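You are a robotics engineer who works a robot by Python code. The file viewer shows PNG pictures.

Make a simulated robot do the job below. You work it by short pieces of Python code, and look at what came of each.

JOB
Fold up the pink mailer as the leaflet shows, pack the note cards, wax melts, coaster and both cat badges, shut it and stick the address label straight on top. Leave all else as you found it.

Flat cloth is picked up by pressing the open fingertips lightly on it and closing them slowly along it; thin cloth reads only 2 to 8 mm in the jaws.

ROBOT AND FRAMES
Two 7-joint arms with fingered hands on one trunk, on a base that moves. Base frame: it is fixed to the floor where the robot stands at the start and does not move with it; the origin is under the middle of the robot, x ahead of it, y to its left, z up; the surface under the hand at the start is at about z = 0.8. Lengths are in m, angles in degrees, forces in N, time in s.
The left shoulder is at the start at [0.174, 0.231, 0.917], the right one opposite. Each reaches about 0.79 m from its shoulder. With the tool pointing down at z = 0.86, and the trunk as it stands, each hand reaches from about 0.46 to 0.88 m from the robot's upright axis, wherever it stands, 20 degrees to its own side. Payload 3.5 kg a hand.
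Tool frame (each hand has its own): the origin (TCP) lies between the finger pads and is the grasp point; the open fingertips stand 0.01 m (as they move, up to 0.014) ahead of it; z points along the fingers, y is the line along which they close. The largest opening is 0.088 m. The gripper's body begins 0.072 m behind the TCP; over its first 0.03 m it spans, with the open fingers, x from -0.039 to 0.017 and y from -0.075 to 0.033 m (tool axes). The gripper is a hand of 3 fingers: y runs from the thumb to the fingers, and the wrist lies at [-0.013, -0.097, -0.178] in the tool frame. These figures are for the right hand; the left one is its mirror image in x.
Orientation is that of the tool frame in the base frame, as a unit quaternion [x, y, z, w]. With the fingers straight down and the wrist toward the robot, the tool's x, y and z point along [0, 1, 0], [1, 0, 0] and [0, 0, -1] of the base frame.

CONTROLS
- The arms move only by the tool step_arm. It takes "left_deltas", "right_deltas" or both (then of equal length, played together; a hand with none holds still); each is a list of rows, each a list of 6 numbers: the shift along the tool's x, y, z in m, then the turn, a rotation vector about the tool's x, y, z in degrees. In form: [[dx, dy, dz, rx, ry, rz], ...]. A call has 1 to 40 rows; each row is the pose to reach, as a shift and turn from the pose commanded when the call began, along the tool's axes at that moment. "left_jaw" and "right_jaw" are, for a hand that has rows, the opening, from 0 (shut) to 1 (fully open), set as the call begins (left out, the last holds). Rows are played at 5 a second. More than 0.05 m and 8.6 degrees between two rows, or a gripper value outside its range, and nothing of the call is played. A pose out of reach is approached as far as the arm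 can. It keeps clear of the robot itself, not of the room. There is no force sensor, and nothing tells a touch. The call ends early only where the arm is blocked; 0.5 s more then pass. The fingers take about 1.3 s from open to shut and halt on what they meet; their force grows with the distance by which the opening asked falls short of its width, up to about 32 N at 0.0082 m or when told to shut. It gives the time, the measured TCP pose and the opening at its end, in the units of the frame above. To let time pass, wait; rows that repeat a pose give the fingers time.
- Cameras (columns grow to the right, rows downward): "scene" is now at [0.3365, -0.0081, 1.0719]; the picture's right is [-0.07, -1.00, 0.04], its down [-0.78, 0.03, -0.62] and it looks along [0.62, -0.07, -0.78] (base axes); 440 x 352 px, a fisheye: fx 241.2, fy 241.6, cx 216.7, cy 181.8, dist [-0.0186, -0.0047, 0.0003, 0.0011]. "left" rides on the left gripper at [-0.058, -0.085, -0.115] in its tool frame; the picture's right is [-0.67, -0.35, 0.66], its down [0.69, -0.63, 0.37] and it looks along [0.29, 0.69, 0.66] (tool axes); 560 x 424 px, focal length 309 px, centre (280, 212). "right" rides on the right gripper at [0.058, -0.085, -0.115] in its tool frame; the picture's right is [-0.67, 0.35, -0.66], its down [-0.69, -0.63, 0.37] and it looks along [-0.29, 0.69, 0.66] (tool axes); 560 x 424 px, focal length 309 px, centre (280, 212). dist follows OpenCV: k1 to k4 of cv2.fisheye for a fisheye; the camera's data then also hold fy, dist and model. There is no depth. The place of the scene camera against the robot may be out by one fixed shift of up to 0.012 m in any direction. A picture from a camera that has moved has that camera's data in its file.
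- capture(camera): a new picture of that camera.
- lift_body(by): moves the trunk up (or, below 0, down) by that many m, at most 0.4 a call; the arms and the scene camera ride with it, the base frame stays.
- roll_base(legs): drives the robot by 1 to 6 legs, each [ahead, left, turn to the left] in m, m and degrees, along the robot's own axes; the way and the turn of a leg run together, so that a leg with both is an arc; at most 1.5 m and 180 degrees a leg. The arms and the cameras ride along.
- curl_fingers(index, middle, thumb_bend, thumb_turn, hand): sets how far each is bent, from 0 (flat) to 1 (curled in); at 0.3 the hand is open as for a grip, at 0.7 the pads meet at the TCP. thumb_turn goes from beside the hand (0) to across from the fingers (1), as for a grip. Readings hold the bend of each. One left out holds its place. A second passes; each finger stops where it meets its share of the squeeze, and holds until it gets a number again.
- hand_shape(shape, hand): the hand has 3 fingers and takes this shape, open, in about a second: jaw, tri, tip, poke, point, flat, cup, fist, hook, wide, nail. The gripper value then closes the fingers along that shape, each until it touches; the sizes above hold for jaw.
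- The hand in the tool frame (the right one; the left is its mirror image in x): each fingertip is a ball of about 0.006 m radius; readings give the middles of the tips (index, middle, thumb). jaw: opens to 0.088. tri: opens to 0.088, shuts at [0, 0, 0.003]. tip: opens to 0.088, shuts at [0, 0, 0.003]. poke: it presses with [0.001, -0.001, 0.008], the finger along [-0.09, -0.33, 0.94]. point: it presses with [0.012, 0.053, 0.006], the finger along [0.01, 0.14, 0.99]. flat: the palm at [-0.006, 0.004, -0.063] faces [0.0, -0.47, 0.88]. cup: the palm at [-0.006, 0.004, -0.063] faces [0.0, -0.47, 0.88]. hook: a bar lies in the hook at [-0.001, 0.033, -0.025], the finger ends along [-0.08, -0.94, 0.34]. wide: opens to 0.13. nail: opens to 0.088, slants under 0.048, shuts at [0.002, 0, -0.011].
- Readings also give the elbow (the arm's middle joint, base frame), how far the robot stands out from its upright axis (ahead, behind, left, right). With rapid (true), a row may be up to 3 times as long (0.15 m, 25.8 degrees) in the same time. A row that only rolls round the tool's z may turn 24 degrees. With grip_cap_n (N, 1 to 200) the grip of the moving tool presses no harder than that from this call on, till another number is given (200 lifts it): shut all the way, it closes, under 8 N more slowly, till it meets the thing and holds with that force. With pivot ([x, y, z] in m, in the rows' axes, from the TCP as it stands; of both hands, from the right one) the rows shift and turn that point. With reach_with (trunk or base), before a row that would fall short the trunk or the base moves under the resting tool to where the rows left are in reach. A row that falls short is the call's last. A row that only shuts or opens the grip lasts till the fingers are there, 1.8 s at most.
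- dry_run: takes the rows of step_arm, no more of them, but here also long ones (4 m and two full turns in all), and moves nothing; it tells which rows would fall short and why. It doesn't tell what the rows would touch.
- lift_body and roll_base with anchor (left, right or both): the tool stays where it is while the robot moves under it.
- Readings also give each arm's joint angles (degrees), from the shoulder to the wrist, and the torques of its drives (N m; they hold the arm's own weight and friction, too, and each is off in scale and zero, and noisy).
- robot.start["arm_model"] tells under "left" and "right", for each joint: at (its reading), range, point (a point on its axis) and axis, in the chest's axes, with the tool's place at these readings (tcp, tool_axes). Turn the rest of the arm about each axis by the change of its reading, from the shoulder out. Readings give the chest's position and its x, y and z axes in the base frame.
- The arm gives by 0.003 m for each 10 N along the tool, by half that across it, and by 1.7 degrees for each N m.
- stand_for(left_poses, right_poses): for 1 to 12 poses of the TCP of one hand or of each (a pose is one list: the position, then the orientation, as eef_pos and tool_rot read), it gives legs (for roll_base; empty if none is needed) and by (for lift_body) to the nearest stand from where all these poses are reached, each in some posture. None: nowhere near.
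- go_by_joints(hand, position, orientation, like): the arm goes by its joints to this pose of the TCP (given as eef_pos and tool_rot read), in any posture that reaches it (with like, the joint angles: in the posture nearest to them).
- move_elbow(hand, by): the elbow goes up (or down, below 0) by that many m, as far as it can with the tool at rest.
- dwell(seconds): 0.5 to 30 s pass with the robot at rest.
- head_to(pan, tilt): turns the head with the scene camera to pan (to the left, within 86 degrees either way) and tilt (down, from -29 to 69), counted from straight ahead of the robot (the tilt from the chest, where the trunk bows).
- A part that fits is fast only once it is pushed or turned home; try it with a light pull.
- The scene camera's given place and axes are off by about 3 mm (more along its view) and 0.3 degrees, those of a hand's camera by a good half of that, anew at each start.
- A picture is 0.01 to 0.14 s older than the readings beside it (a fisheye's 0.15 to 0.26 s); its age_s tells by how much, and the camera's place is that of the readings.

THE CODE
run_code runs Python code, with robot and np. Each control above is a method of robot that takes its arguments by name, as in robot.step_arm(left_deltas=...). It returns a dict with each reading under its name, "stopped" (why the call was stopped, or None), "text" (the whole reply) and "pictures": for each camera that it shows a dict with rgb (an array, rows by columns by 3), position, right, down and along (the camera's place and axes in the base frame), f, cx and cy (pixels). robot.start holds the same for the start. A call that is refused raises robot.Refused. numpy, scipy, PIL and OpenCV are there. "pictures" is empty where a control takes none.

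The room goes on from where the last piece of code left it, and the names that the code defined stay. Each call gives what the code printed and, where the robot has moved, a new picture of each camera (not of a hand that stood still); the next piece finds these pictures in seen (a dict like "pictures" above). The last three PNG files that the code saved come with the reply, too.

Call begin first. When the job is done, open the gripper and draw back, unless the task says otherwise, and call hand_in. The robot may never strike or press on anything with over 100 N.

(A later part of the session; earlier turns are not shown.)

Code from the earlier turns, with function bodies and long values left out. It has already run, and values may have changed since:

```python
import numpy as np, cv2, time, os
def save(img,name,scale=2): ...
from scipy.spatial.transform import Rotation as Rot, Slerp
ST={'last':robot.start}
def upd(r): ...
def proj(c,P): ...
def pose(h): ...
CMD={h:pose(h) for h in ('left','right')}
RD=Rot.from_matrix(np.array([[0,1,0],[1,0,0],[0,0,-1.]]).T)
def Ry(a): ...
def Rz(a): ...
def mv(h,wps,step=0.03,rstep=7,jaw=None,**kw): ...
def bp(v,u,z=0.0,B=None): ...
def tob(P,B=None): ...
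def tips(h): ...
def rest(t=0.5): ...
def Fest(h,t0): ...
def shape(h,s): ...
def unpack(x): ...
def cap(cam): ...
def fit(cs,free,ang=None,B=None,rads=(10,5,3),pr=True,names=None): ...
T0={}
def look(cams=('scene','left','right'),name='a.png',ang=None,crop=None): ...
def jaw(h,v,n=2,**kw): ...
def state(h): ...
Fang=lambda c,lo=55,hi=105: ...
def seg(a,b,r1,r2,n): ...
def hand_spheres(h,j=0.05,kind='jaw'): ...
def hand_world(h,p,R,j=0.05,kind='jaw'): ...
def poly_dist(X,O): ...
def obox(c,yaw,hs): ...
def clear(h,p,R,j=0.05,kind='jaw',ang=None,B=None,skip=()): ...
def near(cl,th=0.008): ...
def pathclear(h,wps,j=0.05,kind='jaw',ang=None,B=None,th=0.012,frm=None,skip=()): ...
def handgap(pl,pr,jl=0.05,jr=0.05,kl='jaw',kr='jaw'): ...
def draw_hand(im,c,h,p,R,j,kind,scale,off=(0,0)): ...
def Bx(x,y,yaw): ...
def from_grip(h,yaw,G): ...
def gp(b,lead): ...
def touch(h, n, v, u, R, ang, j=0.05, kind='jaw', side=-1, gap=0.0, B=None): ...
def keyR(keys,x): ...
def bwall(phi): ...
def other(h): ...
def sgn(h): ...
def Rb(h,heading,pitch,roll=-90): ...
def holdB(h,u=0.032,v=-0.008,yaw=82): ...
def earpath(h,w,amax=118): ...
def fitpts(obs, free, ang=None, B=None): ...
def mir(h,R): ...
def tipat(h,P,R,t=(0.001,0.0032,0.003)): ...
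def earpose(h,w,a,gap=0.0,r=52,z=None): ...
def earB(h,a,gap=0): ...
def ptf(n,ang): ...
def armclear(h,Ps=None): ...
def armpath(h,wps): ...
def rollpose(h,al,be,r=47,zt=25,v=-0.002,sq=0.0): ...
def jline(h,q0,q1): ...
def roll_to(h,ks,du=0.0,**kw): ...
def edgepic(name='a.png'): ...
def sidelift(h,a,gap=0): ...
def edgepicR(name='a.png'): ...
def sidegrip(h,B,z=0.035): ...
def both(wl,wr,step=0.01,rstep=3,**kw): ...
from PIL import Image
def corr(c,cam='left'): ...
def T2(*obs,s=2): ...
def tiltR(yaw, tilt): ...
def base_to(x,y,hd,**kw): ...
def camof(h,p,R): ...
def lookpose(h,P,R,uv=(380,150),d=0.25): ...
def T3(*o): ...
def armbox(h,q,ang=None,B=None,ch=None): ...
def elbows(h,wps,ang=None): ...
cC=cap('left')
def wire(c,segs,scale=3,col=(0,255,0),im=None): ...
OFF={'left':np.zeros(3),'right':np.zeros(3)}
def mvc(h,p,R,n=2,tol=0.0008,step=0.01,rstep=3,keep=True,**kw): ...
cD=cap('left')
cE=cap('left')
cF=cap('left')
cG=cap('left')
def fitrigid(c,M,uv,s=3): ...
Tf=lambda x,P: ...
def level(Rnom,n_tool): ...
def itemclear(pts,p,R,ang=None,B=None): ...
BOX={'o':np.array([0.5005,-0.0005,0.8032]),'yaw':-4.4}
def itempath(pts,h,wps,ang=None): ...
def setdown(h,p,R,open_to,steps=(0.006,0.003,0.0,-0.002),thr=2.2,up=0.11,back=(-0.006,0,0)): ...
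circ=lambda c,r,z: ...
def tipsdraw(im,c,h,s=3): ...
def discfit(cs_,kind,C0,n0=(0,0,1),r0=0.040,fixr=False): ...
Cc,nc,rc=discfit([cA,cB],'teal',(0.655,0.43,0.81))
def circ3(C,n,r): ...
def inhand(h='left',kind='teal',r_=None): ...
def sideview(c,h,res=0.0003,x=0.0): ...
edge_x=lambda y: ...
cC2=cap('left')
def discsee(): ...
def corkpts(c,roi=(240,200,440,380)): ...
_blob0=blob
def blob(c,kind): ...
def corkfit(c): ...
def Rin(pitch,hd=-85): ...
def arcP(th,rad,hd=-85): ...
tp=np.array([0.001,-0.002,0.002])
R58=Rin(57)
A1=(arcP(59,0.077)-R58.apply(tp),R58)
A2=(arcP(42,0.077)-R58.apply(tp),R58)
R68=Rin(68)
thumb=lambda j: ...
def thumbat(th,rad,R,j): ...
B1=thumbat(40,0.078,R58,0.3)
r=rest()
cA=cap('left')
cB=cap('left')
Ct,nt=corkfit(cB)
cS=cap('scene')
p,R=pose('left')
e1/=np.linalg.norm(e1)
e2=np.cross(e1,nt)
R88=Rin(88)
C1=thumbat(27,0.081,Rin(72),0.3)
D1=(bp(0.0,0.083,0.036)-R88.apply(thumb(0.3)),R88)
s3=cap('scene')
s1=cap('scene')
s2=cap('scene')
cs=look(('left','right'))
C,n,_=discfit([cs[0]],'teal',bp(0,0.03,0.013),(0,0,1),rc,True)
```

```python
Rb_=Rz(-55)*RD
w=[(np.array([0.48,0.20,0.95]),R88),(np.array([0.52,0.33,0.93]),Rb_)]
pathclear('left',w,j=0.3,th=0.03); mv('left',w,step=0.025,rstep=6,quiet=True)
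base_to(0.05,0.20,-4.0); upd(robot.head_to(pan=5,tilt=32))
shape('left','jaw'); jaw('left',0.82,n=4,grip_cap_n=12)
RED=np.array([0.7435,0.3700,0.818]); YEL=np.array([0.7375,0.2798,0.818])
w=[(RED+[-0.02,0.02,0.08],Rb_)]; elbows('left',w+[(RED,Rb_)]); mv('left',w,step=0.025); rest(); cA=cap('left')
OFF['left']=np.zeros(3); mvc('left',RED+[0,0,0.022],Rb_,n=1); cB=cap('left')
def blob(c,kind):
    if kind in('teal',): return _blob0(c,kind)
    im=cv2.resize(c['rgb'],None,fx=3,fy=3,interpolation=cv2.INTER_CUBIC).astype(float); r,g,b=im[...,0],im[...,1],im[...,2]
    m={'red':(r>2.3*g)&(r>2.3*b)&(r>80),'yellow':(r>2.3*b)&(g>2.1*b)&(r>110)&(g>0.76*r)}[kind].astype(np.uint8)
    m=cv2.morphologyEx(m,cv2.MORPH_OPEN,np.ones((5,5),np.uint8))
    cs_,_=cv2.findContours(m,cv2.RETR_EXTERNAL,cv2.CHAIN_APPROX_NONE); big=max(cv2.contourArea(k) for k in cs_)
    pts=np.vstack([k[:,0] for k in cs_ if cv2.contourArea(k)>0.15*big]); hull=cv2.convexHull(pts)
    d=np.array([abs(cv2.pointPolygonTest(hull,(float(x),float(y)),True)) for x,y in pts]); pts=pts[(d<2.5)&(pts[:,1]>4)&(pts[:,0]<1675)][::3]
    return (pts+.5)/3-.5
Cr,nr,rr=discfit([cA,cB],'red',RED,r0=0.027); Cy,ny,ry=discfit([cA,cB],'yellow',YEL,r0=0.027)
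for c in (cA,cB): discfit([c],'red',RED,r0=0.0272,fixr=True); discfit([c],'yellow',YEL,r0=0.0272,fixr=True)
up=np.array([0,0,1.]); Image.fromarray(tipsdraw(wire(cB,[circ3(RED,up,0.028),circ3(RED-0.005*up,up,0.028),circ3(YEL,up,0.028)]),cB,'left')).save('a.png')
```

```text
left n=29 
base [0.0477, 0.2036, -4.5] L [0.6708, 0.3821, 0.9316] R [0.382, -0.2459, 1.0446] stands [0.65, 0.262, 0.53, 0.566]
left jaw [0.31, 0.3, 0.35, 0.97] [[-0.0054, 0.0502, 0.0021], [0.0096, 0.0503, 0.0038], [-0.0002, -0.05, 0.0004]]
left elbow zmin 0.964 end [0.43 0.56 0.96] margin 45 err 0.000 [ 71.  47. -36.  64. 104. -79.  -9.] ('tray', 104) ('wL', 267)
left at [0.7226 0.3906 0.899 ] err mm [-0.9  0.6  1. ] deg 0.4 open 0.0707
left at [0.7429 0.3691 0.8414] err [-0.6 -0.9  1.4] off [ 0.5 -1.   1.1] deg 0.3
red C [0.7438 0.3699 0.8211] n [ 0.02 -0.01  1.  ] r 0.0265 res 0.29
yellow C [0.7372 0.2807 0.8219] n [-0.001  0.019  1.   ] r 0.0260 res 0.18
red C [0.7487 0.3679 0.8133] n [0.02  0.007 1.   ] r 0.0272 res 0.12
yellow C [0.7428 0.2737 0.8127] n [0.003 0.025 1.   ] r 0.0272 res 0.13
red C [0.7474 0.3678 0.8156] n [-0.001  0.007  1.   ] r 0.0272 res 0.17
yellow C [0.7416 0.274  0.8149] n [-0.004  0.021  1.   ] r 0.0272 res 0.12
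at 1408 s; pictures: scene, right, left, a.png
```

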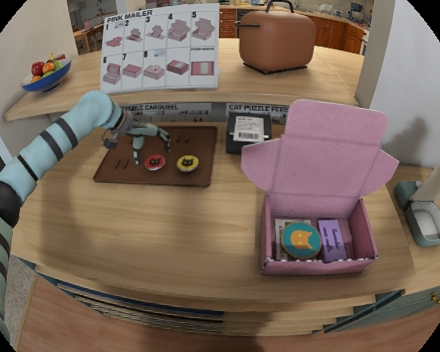

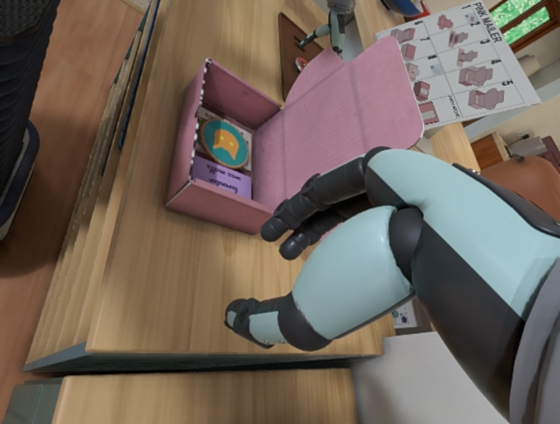

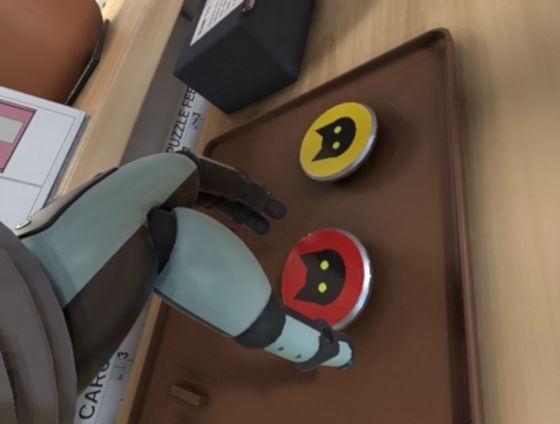

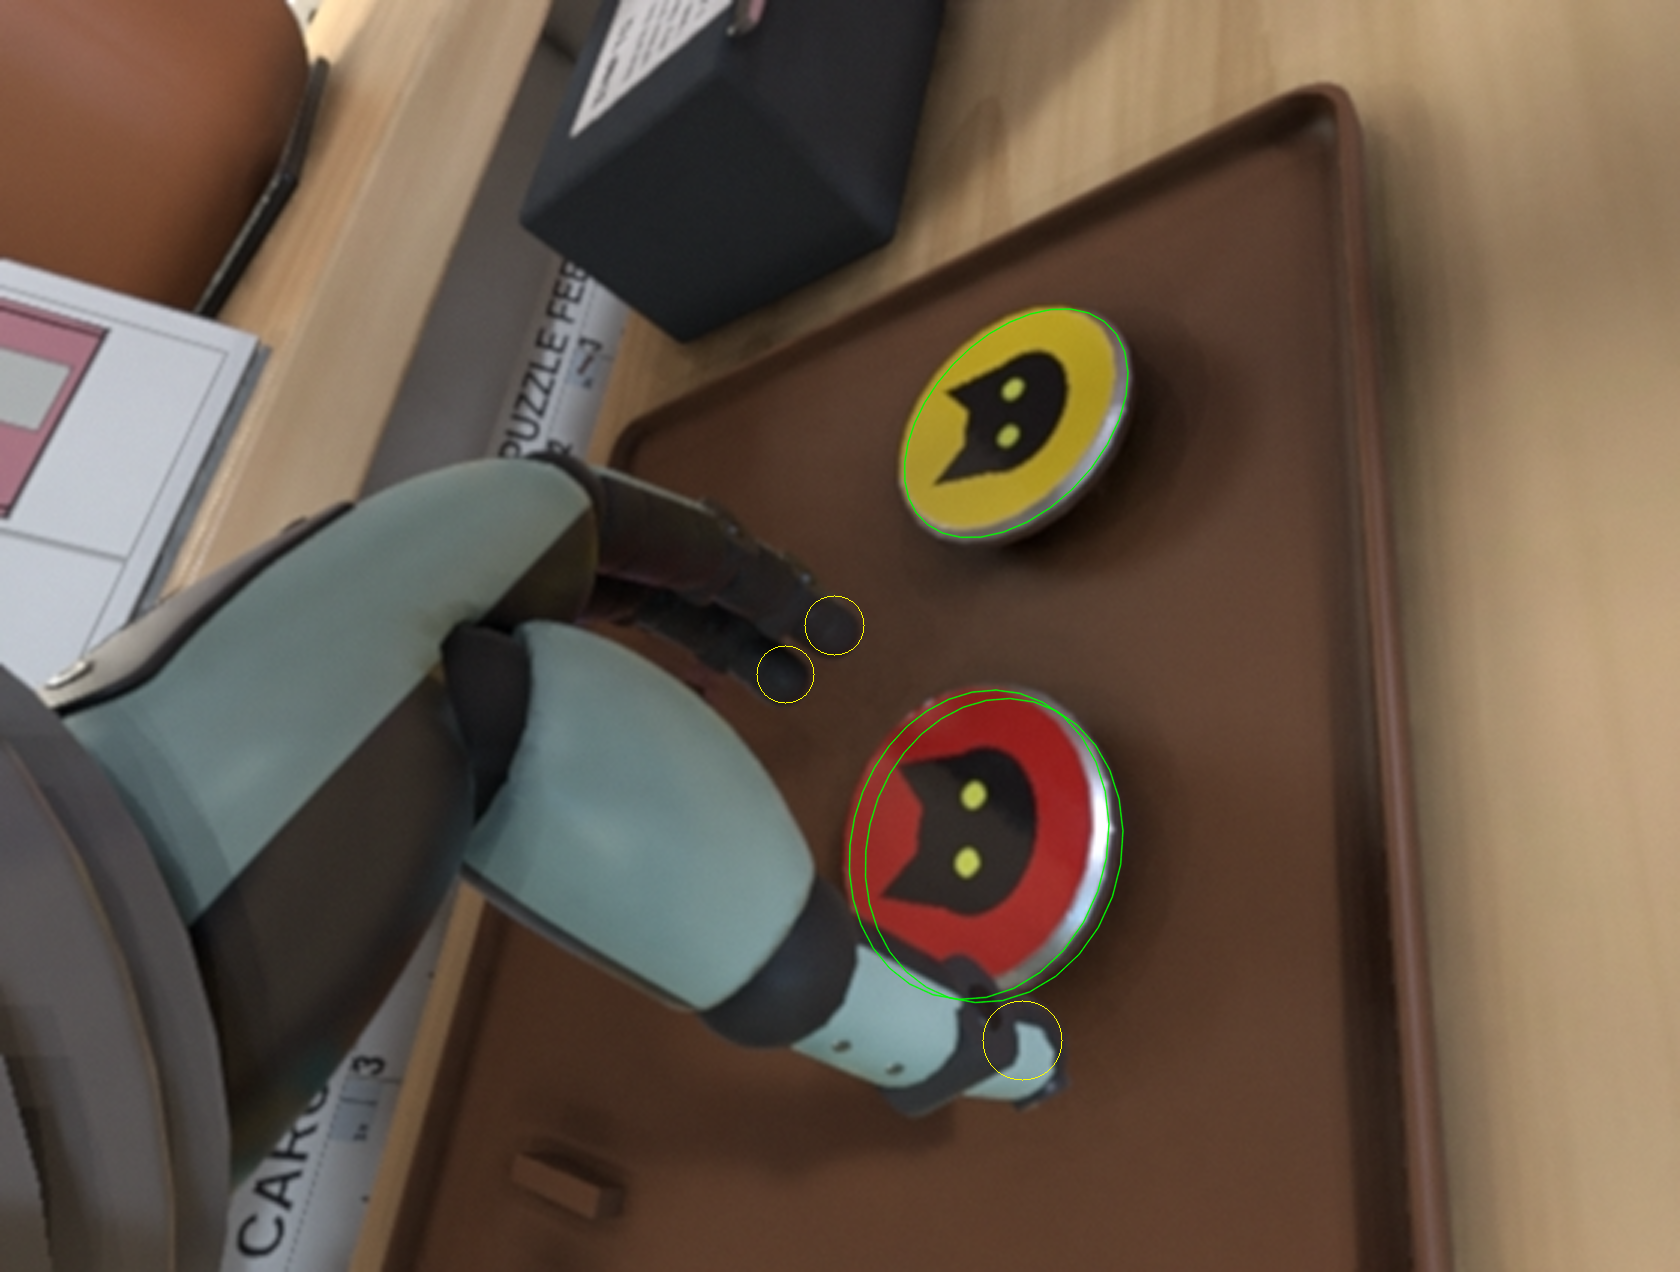

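```python
rb=0.0265
def pickbadge(Cb,kind):
    p=np.array([Cb[0],Cb[1],0.8125])-Rb_.apply([0.0015,0,0.003])
    mvc('left',p+[0,0,0.008],Rb_,n=1,step=0.005); T0['left']=ST['last']['left_joint torques']; inhand(kind=kind,r_=rb)
    mvc('left',p,Rb_,n=2,step=0.004,tol=0.001); print(np.round(tips('left'),4).tolist(),Fest('left',T0['left'])); inhand(kind=kind,r_=rb)
    r=jaw('left',0.3,n=9,grip_cap_n=7); print(r['left_opening'],r['left_fingertips'],r['left_bend'],Fest('left',T0['left'])); cA=inhand(kind=kind,r_=rb)
    mv('left',(CMD['left'][0]+[0,0,0.006],Rb_),step=0.002,quiet=True); r=rest(); print(r['left_fingertips']); inhand(kind=kind,r_=rb)
    for i in range(2):
        r=rest(3); print(r['left_fingertips']); cB=inhand(kind=kind,r_=rb)
    save(np.hstack([cA['rgb'][130:400,200:450],cB['rgb'][130:400,200:450]]),'a.png',3.5)
pickbadge(np.array([0.744,0.3697]),'red')
```

```text
left at [0.7436 0.368  0.8225] err [ 0.8 -0.8 -1. ] off [ 0.2  0.1 -0.4] deg 0.2
red C [0.7458 0.3687 0.8158] n [0.011 0.06  0.998] r 0.0265 res 0.22
   in tool [2.2 0.7 6.7] [ 0.043 -0.043 -0.998] t 1411.0 open 0.0707
left at [0.7426 0.3695 0.8149] err [-0.2  0.7 -0.6] off [ 0.5 -0.7  0.4] deg 0.2
[[0.7621, 0.3324, 0.8123], [0.7745, 0.3403, 0.812], [0.7178, 0.4048, 0.8128]] [ 0.6 -0.4 -0.4]
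red C [0.7453 0.3697 0.8172] n [0.025 0.039 0.999] r 0.0265 res 0.12
   in tool [ 2.3  1.4 -2.3] [ 0.043 -0.018 -0.999] t 1413.0 open 0.0707
0.0369 [[-0.0053, 0.0234, 0.0024], [0.0101, 0.0242, 0.003], [-0.0001, -0.0261, 0.0018]] [0.54, 0.54, 0.54, 1.0] [-0.8  0.6  0.4]
red C [0.6314 0.3863 0.9306] n [-0.003  0.001  1.   ] r 0.0265 res 0.00
   in tool [ -81.3  -78.9 -116.7] [ 0. -0. -1.] t 1416.0 open 0.0369
[[-0.0037, 0.0158, 0.0025], [0.0102, 0.0212, 0.0019], [-0.0024, -0.0174, 0.0002]]
red C [0.7695 0.3921 0.8163] n [0.171 0.161 0.972] r 0.0265 res 0.12
   in tool [35.6 -5.1  7.6] [ 0.234 -0.032 -0.972] t 1417.6 open 0.0294
[[-0.0043, 0.0184, 0.0032], [0.0097, 0.0195, 0.0034], [0.0007, -0.0197, 0.003]]
red C [0.6498 0.3816 0.9391] n [-0.  0.  1.] r 0.0265 res 0.00
   in tool [ -69.1  -63.7 -117.3] [-0. -0. -1.] t 1420.8 open 0.0254
[[-0.0043, 0.0184, 0.0032], [0.0097, 0.0195, 0.0034], [0.0007, -0.0197, 0.003]]
red C [0.6499 0.3816 0.9391] n [-0.  0.  1.] r 0.0265 res 0.00
   in tool [ -69.   -63.7 -117.3] [-0. -0. -1.] t 1423.8 open 0.0254
at 1424 s; pictures: scene, left, a.png
```

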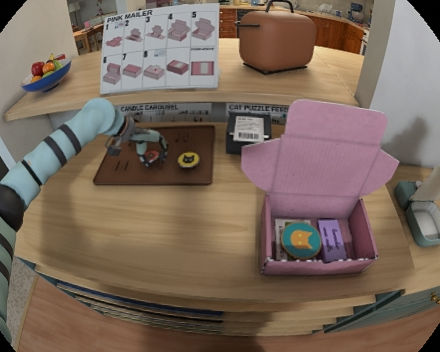

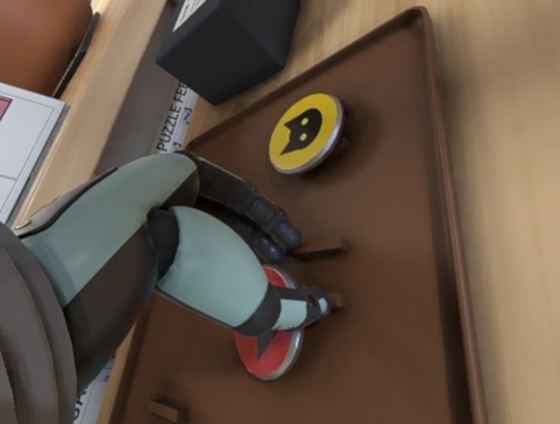

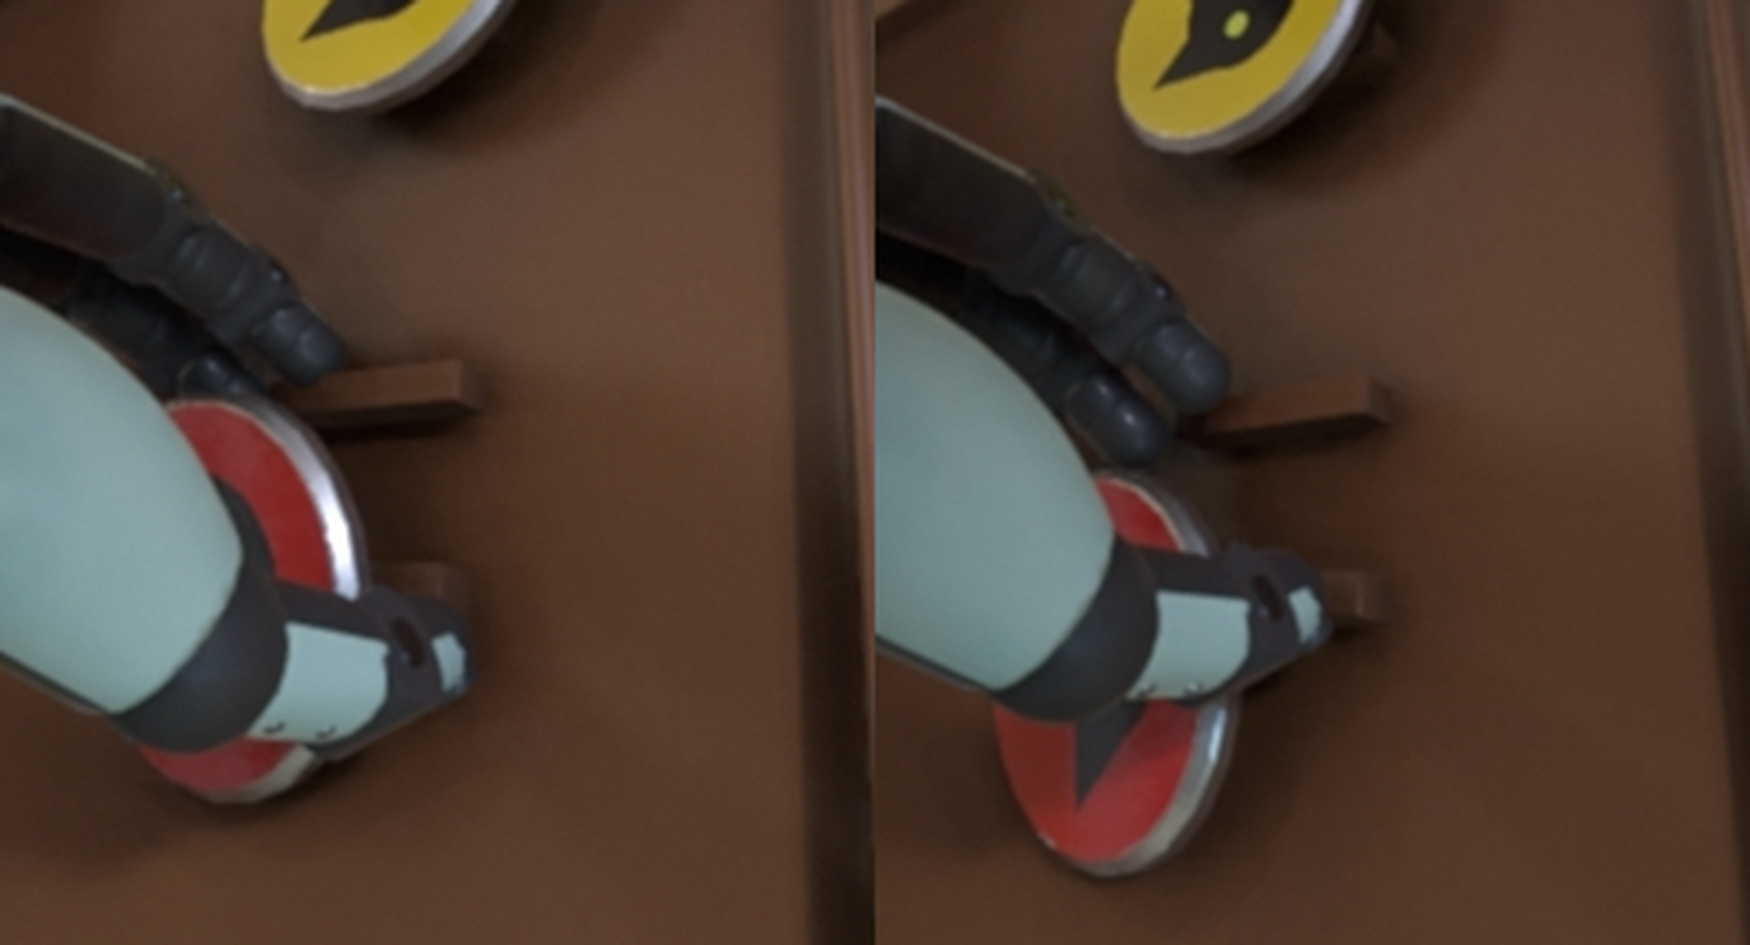

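```python
mv('left',(CMD['left'][0]+[0,0,0.05],Rb_),step=0.01,quiet=True)
shape('left','tri')
for v in (0.8,0.65,0.5):
    r=jaw('left',v,n=4,grip_cap_n=12); print(v,r['left_opening'],r['left_fingertips'],r['left_bend'])
wv=lookpose('left',(0.772,0.395,0.81),Rz(-40)*RD,(380,215),0.20); print(wv[0]); mv('left',[wv],step=0.02); rest(); cA=cap('left')
wv=lookpose('left',(0.772,0.395,0.81),Ry(-10)*Rz(-85)*RD,(380,215),0.20); print(wv[0]); elbows('left',[wv]); mv('left',[wv],step=0.02,rstep=6); rest(); cB=cap('left')
save(np.hstack([cA['rgb'][60:330,260:520],cB['rgb'][60:330,260:520]]),'a.png',3.6)
Cr,nr,rr=discfit([cA,cB],'red',(0.772,0.395,0.812),r0=0.0265)
for c in (cA,cB): discfit([c],'red',Cr,nr,r0=0.0265,fixr=True)
```

```text
left tri [0.3, 0.3, 0.33, 0.97] [[-0.0076, 0.05, 0.0016], [0.0064, 0.05, 0.0026], [0.0005, -0.0499, 0.0008]]
0.8 0.0718 [[-0.0065, 0.041, 0.0025], [0.007, 0.0418, 0.0027], [-0.0007, -0.0426, 0.0033]] [0.38, 0.37, 0.37, 0.98]
0.65 0.0561 [[-0.0068, 0.0345, 0.003], [0.0074, 0.0344, 0.003], [-0.0002, -0.0349, 0.002]] [0.44, 0.44, 0.45, 0.99]
0.5 0.0433 [[-0.0071, 0.0269, 0.0035], [0.0066, 0.0275, 0.0029], [-0.0004, -0.0295, 0.0019]] [0.5, 0.5, 0.51, 1.0]
[0.7813 0.443  0.8622]
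left at [0.7809 0.4449 0.8606] err mm [-0.4  1.9 -1.6] deg 0.6 open 0.0433
[0.8029 0.4224 0.8684]
left elbow zmin 1.006 end [0.47 0.49 1.03] margin 1 err 0.028 [  89.   36.  -14.   20.  104. -103.  -58.] ('tray', 141) ('wL', 281)
left at [0.7987 0.4265 0.8665] err mm [-4.2  4.1 -1.9] deg 8.5 open 0.0433
!! short/blocked: ['left hand out of reach, approached as far as the arm can: row 7 (row 7: the arm is stretched; short by 0.003 m and 3.0 degrees)', "left joints allow a turn about the tool's z of: [0.0, 0.0]"]
red C [0.7694 0.3928 0.817 ] n [0.171 0.113 0.979] r 0.0264 res 0.22
red C [0.7694 0.3928 0.8163] n [0.177 0.132 0.975] r 0.0265 res 0.12
red C [0.7697 0.3927 0.817 ] n [0.183 0.114 0.977] r 0.0265 res 0.13
at 1437 s; pictures: scene, left, a.png
```

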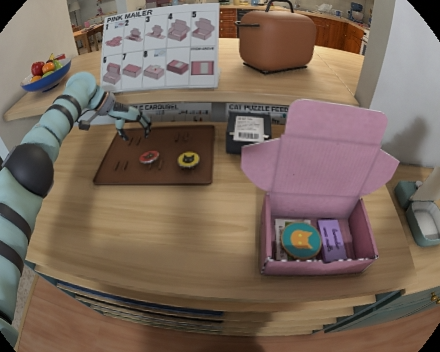

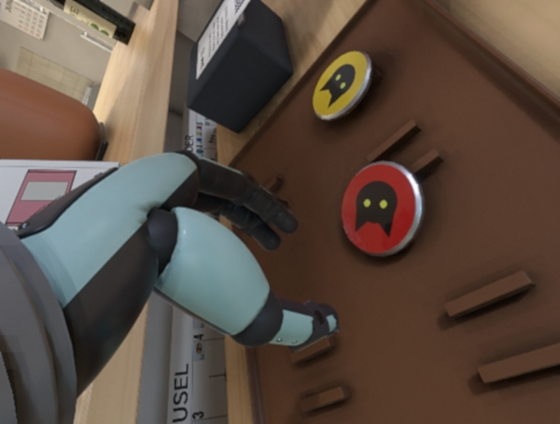

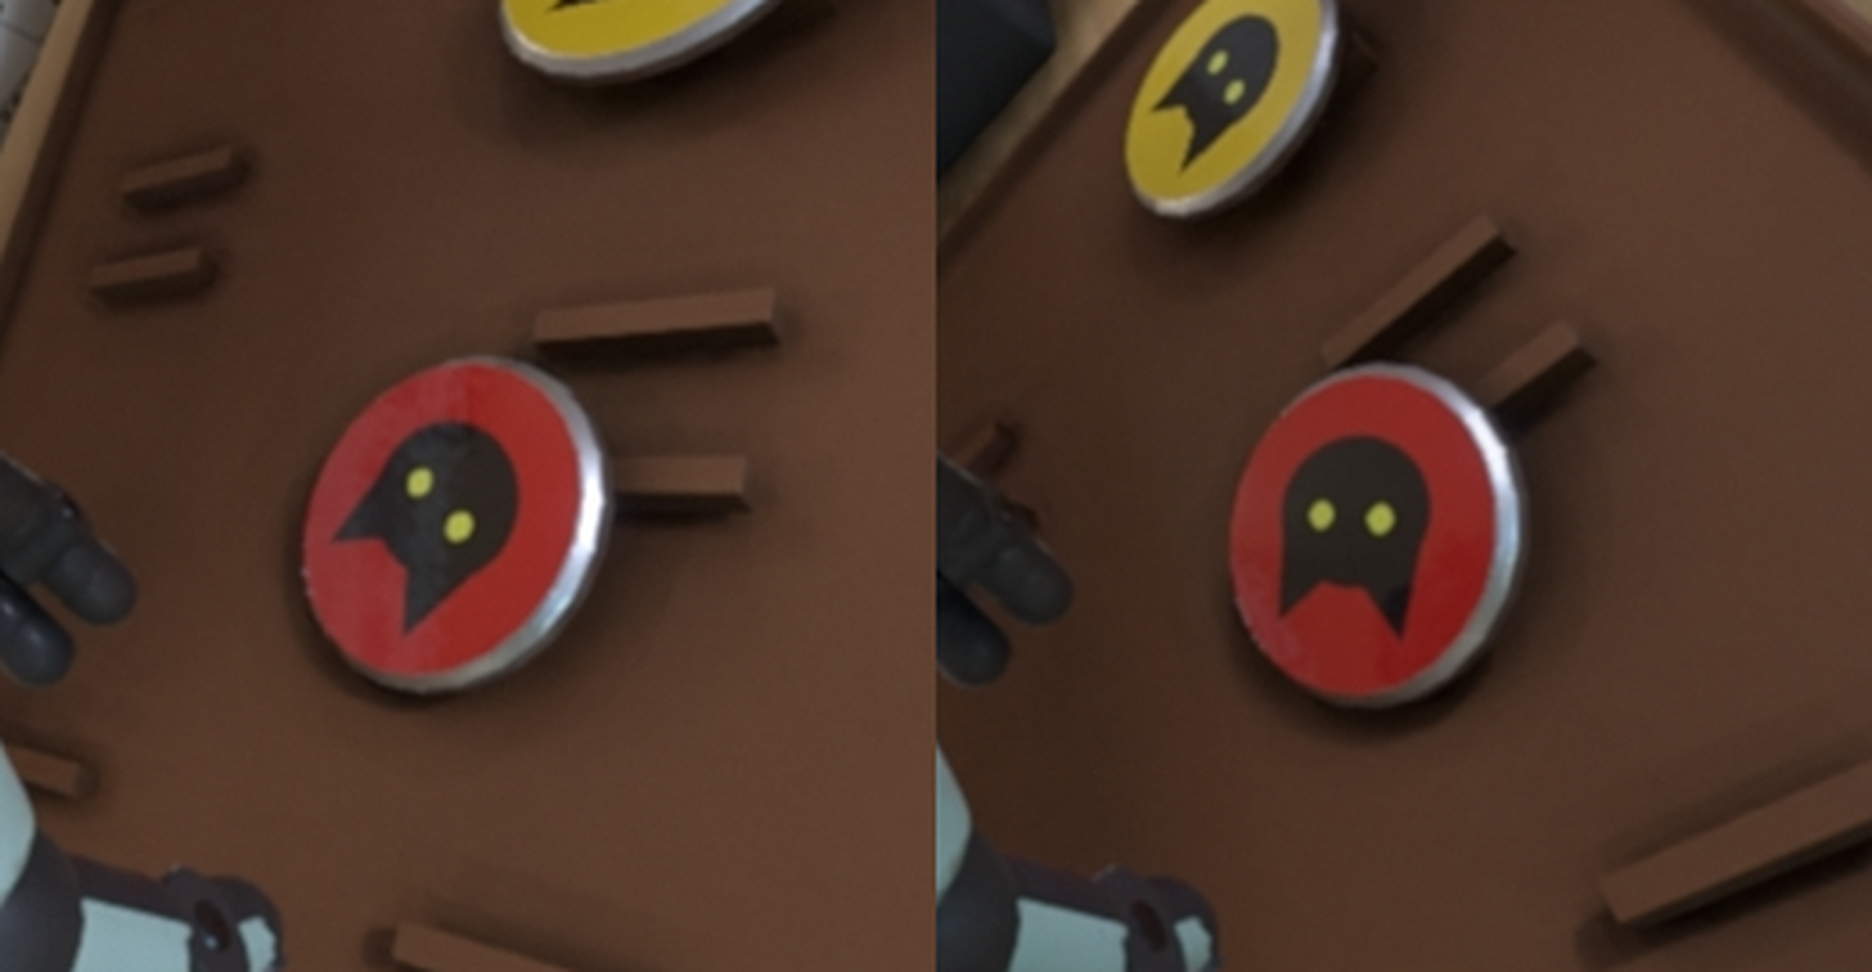

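```python
MT=[]
for c in (cA,cB,cC,cD,cE,cF,cG,cC2,cs[0]):
    p=np.array(c['st']['left_eef_pos']); R=Rot.from_quat(c['st']['left_tool_rot']); MT.append(np.r_[R.inv().apply(c['position']-p),R.inv().apply([c['right'],c['down'],c['along']]).ravel()])
MT=np.array(MT); print(np.round(MT[:,:3]*1000,1).tolist(),MT[:,3:].std(0).max()); MTm=np.median(MT,0)
def intool(c):
    d=dict(c); d['position']=MTm[:3]; U,_,V=np.linalg.svd(MTm[3:].reshape(3,3)); M=U@V; d['right'],d['down'],d['along']=M; return d
def inh(kind,r_,guess=(0,0,0.0)):
    c=cap('left'); import io,contextlib
    with contextlib.redirect_stdout(io.StringIO()) as f: C,n,_=discfit([intool(c)],kind,np.array(guess,float),(0,0.001,-1),r_,True)
    print('  in tool',np.round(C*1000,1),np.round(n,3),f.getvalue().split()[-1],'t',ST['last']['time_s'],'open',ST['last']['left_opening'],np.round(np.array(ST['last']['left_fingertips'])*1000,1).tolist()); return C,n,c
mv('left',[(np.array([0.72,0.40,0.88]),Rb_)],step=0.02,rstep=6,jaw=0.78,quiet=True)
base_to(0.095,0.20,-4.0)
ax=np.cross([0,0,1],nr); ax/=np.linalg.norm(ax); Rr=Rot.from_rotvec(ax*np.radians(10))*Rb_
pr_=Cr-0.0045*nr-Rr.apply([0,0,0.003]); print(pr_,pr_+Rr.apply([[-0.007,0.034,0.003],[0.007,0.034,0.003],[0,-0.034,0.002]]))
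elbows('left',[(pr_+[0,0,0.03],Rr),(pr_,Rr)])
mv('left',[(pr_+[0,0,0.04],Rr)],step=0.02,quiet=True); OFF['left']=np.zeros(3)
mvc('left',pr_-Rr.apply([0,0,0.014]),Rr,n=1); inh('red',rb,(0,0,0.013))
mvc('left',pr_-Rr.apply([0,0,0.005]),Rr,n=1,step=0.004); C,n,c=inh('red',rb,(0,0,0.004)); T0['left']=ST['last']['left_joint torques']
```

```text
[[-56.6, -88.5, -116.8], [-57.4, -86.8, -116.1], [-57.3, -89.7, -115.3], [-56.3, -88.0, -115.4], [-56.6, -87.5, -115.8], [-56.2, -88.0, -117.1], [-55.4, -87.2, -116.4], [-56.9, -87.2, -117.4], [-57.3, -87.8, -117.0]] 0.001844250695370042
base [0.0923, 0.1984, -4.0] L [0.7645, 0.3962, 0.8814] R [0.4294, -0.2488, 1.044] stands [0.701, 0.247, 0.509, 0.566]
[0.7691 0.3926 0.8156] [[0.7825 0.3605 0.8137]
 [0.7938 0.3684 0.8112]
 [0.7493 0.4203 0.8137]]
left elbow zmin 0.959 end [0.47 0.56 0.96] margin 45 err 0.000 [ 69.  48. -31.  60. 115. -88.  -9.] ('tray', 90) ('wL', 307)
left at [0.7706 0.3943 0.8313] err [-0.5  0.4  2. ] off [-0.7  0.5 -0.8] deg 0.2
  in tool [ 0.5  0.  13.1] [ 0.037 -0.02  -0.999] 0.12 t 1444.7 open 0.0691 [[-7.3, 40.0, 3.7], [7.4, 40.6, 2.1], [-0.4, -40.7, 3.3]]
left at [0.7701 0.3922 0.8203] err [ 0.3 -0.9 -0.2] off [-1.   1.2 -0.7] deg 0.2
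  in tool [ 1.1 -0.2  4.5] [ 0.046 -0.038 -0.998] 0.20 t 1446.9 open 0.0691 [[-7.3, 40.0, 3.7], [7.4, 40.6, 2.1], [-0.4, -40.7, 3.3]]
at 1447 s; pictures: scene, right, left
```

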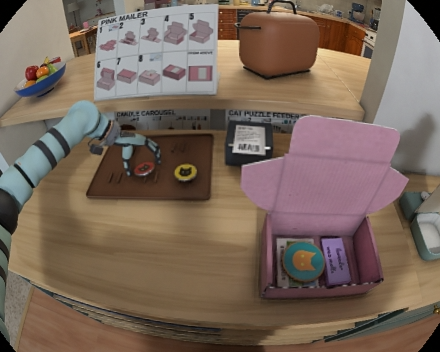

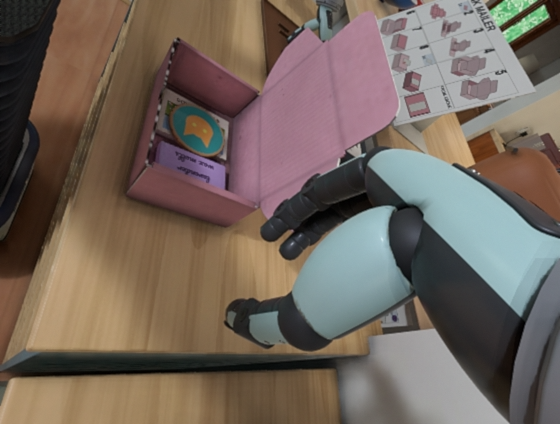

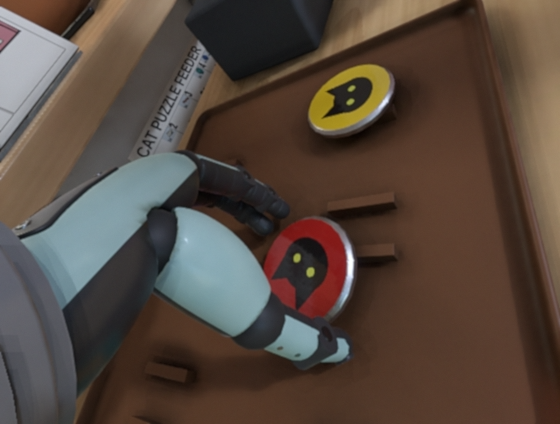

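```python
def tstep(h,d,step=0.003): p,R=CMD[h]; r=mv(h,(p+R.apply(d),R),step=step,quiet=True); rest(); return r
tstep('left',[0.0011,0,0.006]); C,n,c=inh('red',rb); print(Fest('left',T0['left']))
if np.abs(C[:2]).max()>0.0007 or abs(C[2]+0.0017)>0.0008:
    tstep('left',np.r_[C[:2],np.clip(C[2]+0.0017,-0.002,0.0015)]); C,n,c=inh('red',rb); print(Fest('left',T0['left']))
jaw('left',0.69,n=3,grip_cap_n=3); C,n,cA=inh('red',rb)
save(cA['rgb'][130:400,200:450],'a.png',4)
```

```text
in tool [ 0.2  1.2 -1.2] [ 0.04  -0.02  -0.999] 0.12 t 1448.2 open 0.0691 [[-7.3, 40.0, 3.7], [7.4, 40.6, 2.1], [-0.4, -40.7, 3.3]]
[ 0.9 -0.3  1.7]
  in tool [-0.2 -0.3 -1.5] [ 0.046 -0.006 -0.999] 0.11 t 1449.4 open 0.0686 [[-7.3, 40.0, 3.7], [7.4, 40.6, 2.1], [-0.4, -40.7, 3.3]]
[-0.8  0.9  4.6]
  in tool [-0.3 -1.7 -2.4] [ 0.05   0.004 -0.999] 0.11 t 1451.0 open 0.0611 [[-7.1, 35.5, 3.3], [7.0, 37.4, 4.7], [-0.1, -36.6, 3.2]]
at 1451 s; pictures: scene, left, a.png
```

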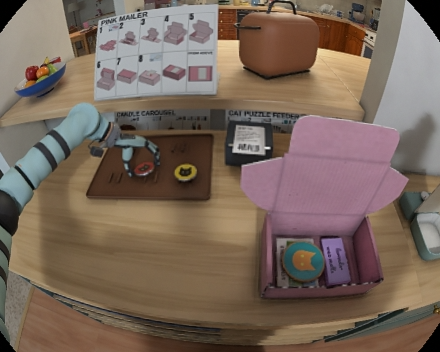

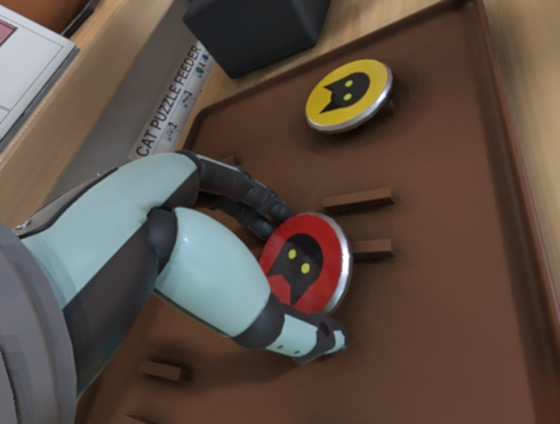

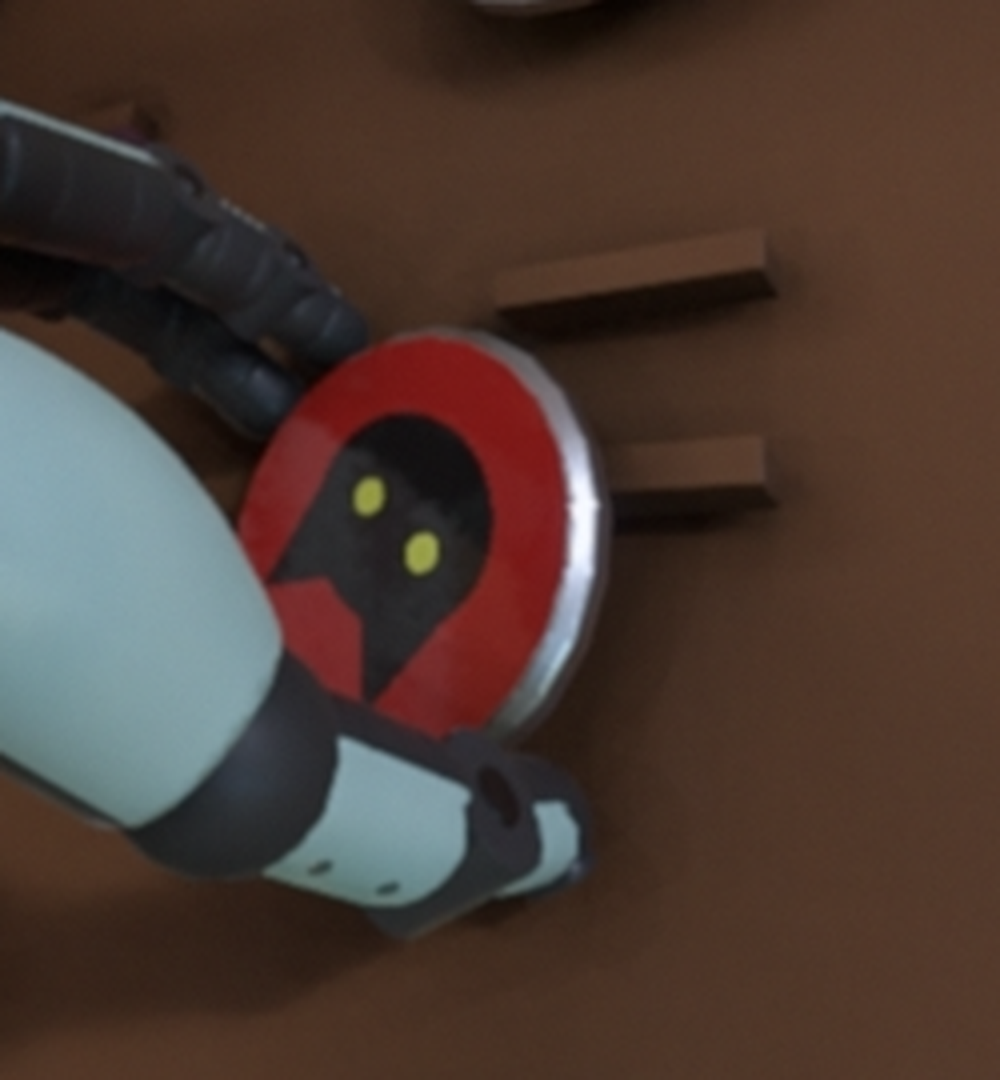

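```python
tstep('left',[0,-0.001,-0.0012]); print(Fest('left',T0['left'])); inh('red',rb)
jaw('left',0.60,n=4,grip_cap_n=3); C,n,cA=inh('red',rb)
if abs(C[0])<0.003:
    mv('left',(CMD['left'][0]+[0,0,0.005],Rr),step=0.0015,quiet=True); rest(); C,n,c=inh('red',rb)
    for i in range(3):
        if abs(C[0])>0.004: break
        rest(1.5); C,n,c=inh('red',rb)
save(np.hstack([cA['rgb'][130:400,200:450],c['rgb'][130:400,200:450]]),'a.png',3.5)
```

```text
[-0.9  0.2  1.3]
  in tool [-0.1  0.5 -0.9] [ 0.044 -0.015 -0.999] 0.12 t 1452.4 open 0.0604 [[-7.1, 35.5, 3.3], [7.7, 35.1, 2.8], [-0.1, -36.6, 3.2]]
  in tool [-0.4 -1.6 -3.1] [ 0.052  0.007 -0.999] 0.11 t 1454.4 open 0.0538 [[-7.6, 34.5, 3.2], [8.5, 32.9, 3.4], [0.1, -33.1, 3.1]]
  in tool [ 0.  -0.7 -1.7] [ 0.056 -0.007 -0.998] 0.13 t 1456.0 open 0.0537 [[-7.6, 34.5, 3.2], [8.3, 33.3, 4.7], [0.1, -33.1, 3.1]]
  in tool [-0.5 -1.2 -2.2] [ 0.062  0.003 -0.998] 0.11 t 1457.5 open 0.0535 [[-7.6, 34.5, 3.2], [8.3, 33.3, 4.7], [-0.6, -32.3, 2.5]]
  in tool [-0.4 -0.9 -1.9] [ 0.059 -0.003 -0.998] 0.11 t 1459.0 open 0.0535 [[-7.6, 34.5, 3.2], [8.3, 33.3, 4.7], [-0.6, -32.3, 2.5]]
  in tool [ 0.1 -0.7 -1.7] [ 0.06  -0.004 -0.998] 0.09 t 1460.5 open 0.0535 [[-7.6, 34.5, 3.2], [8.3, 33.3, 4.7], [0.5, -32.9, 2.5]]
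at 1460 s; pictures: scene, left, a.png
```

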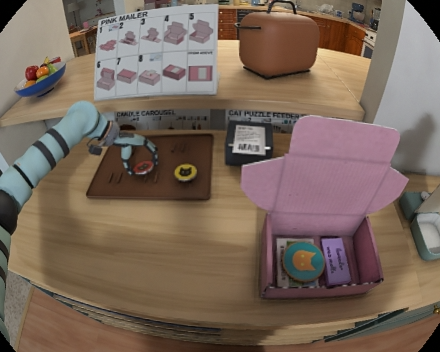

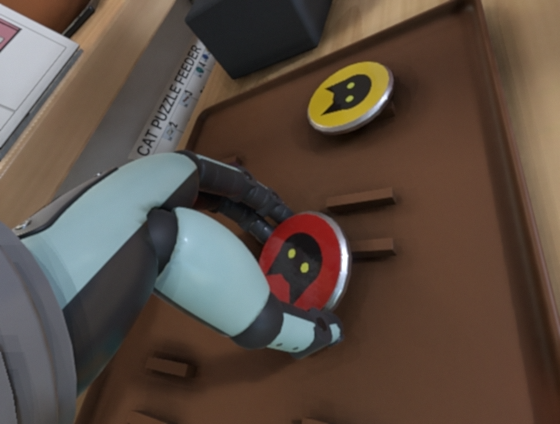

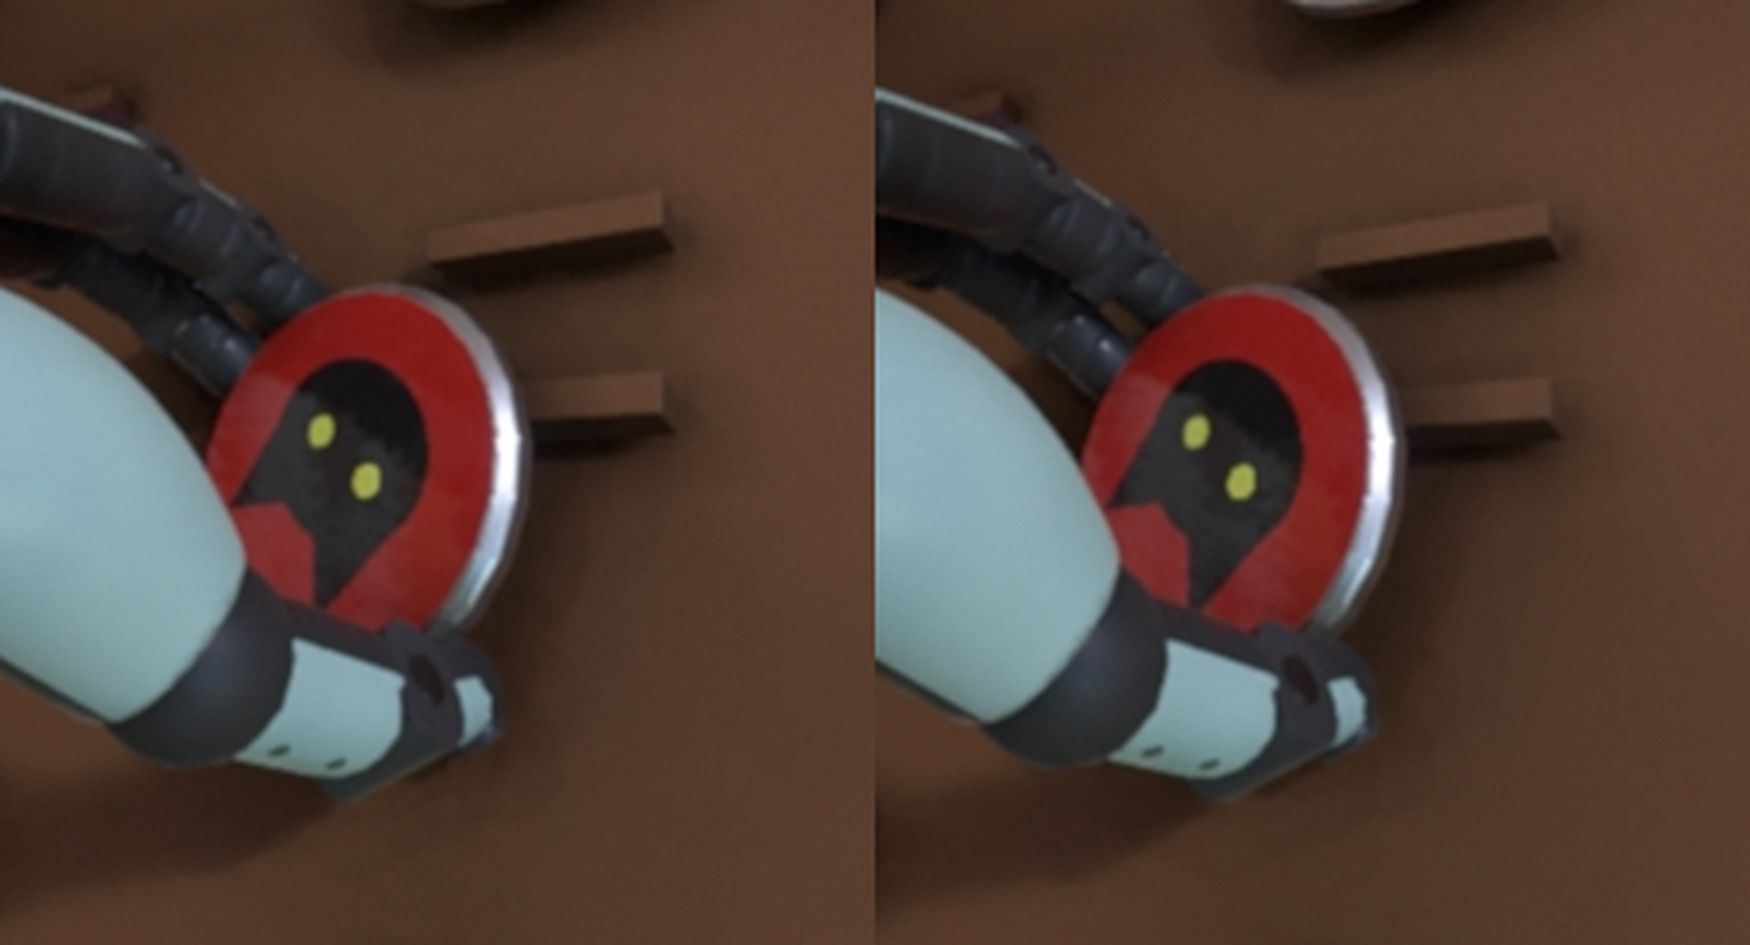

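```python
mv('left',(CMD['left'][0]+[0,0,0.022],Rr),step=0.006,quiet=True); rest(); C,n,c=inh('red',rb)
Rpb=level(Rb_,n); print(np.round(np.degrees((Rpb*Rb_.inv()).as_rotvec()),1))
tgtR=bp(0.012,0.036,0.0225)
w1=[(np.array([0.66,0.33,0.85]),Rpb),(np.array([0.53,0.22,0.84]),Rpb)]
w2=[(np.array([0.505,0.20,0.905]),Rpb),(tgtR+[-0.005,0,0.085],Rpb)]
pathclear('left',w1+w2+[(tgtR,Rpb)],j=0.62,th=0.02,skip=('tray',)); elbows('left',w1+w2+[(tgtR,Rpb)])
if np.abs(C[0])<0.002 and C[2]<0.0:
    mv('left',w1,step=0.016,rstep=3); rest(); C,n,c=inh('red',rb); print(ST['last']['left_elbow'])
```

```text
in tool [0.4 0.6 0.2] [ 0.082 -0.022 -0.996] 0.13 t 1462.2 open 0.0535 [[-7.6, 34.5, 3.2], [8.3, 33.3, 4.7], [0.5, -32.9, 2.5]]
[ 3.7 -3.1  0. ]
left n=65 indextip/base:12@64 middletip/base:14@64 indextip/table:15@64 thumbtip/base:15@64 middle/B:16@64 middletip/table:16@64 thumbtip/table:18@64 middle/lid:18@62
left elbow zmin 0.974 end [0.52 0.39 1.  ] margin 8 err 0.000 [ 92.  22. -73. 107.  73. -88.  81.] ('tray', 119) ('wL', 64)
at 1462 s; pictures: scene, left
```

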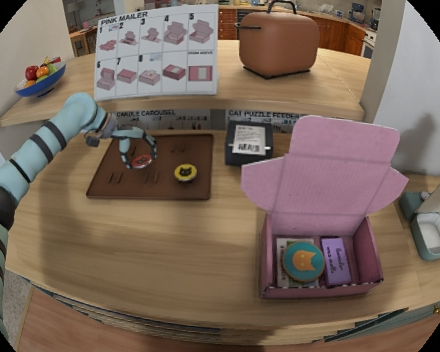

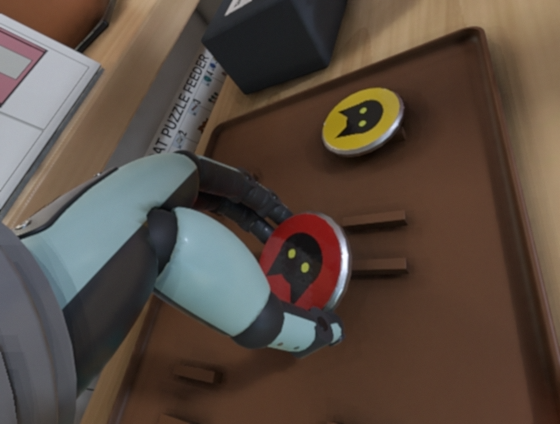

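```python
def pxc(C): return np.round(proj(intool(c),C),1)
ref=pxc(C); print(ref)
mv('left',w1,step=0.016,rstep=3); rest(); C,n,c=inh('red',rb); print(pxc(C),ST['last']['left_elbow'])
if np.abs(pxc(C)-ref).max()<2.5:
    mv('left',w2,step=0.016,rstep=3); rest(); C,n,c=inh('red',rb); print(pxc(C),ST['last']['left_elbow'])
cs=look(('left','right')); a_,B_=fit(cs+[cap('scene')],['x','y','yaw'])
```

```text
[294.8 264.1]
left at [0.5283 0.2193 0.8404] err mm [-1.7 -0.7  0.4] deg 0.1 open 0.0533
  in tool [ 0.3 -1.2 -2.6] [ 0.029  0.019 -0.999] 0.09 t 1467.5 open 0.0533 [[-6.9, 32.6, 1.9], [7.7, 31.8, 4.3], [1.6, -32.9, 2.7]]
[292.8 265.2] [0.4785, 0.581, 1.0115]
left at [0.5089 0.0348 0.9105] err mm [-1.3  0.3 -0.2] deg 0.2 open 0.0533
  in tool [0.6 1.  0.7] [ 0.017 -0.033 -0.999] 0.15 t 1471.7 open 0.0533 [[-6.9, 32.6, 1.9], [8.1, 31.8, 3.3], [-0.3, -33.0, 1.1]]
[294.8 264.1] [0.5276, 0.3897, 1.0751]
fit [0.5025 0.0012 0.8032] yaw -4.2 {} res [0.62, 1.72, 1.07] {'base': 30, 'lid': 4, 'T': 73, 'wL': 12, 'eFR': 7, 'wR': 42, 'SR': 56, 'sR': 42, 'F': 13, 'B': 10, 'eFL': 5, 'SL': 44, 'sL': 12, 'IL': 10, 'eBR': 2, 'eBL': 8, 'IR': 17}
at 1472 s; pictures: scene, left, a.png
```

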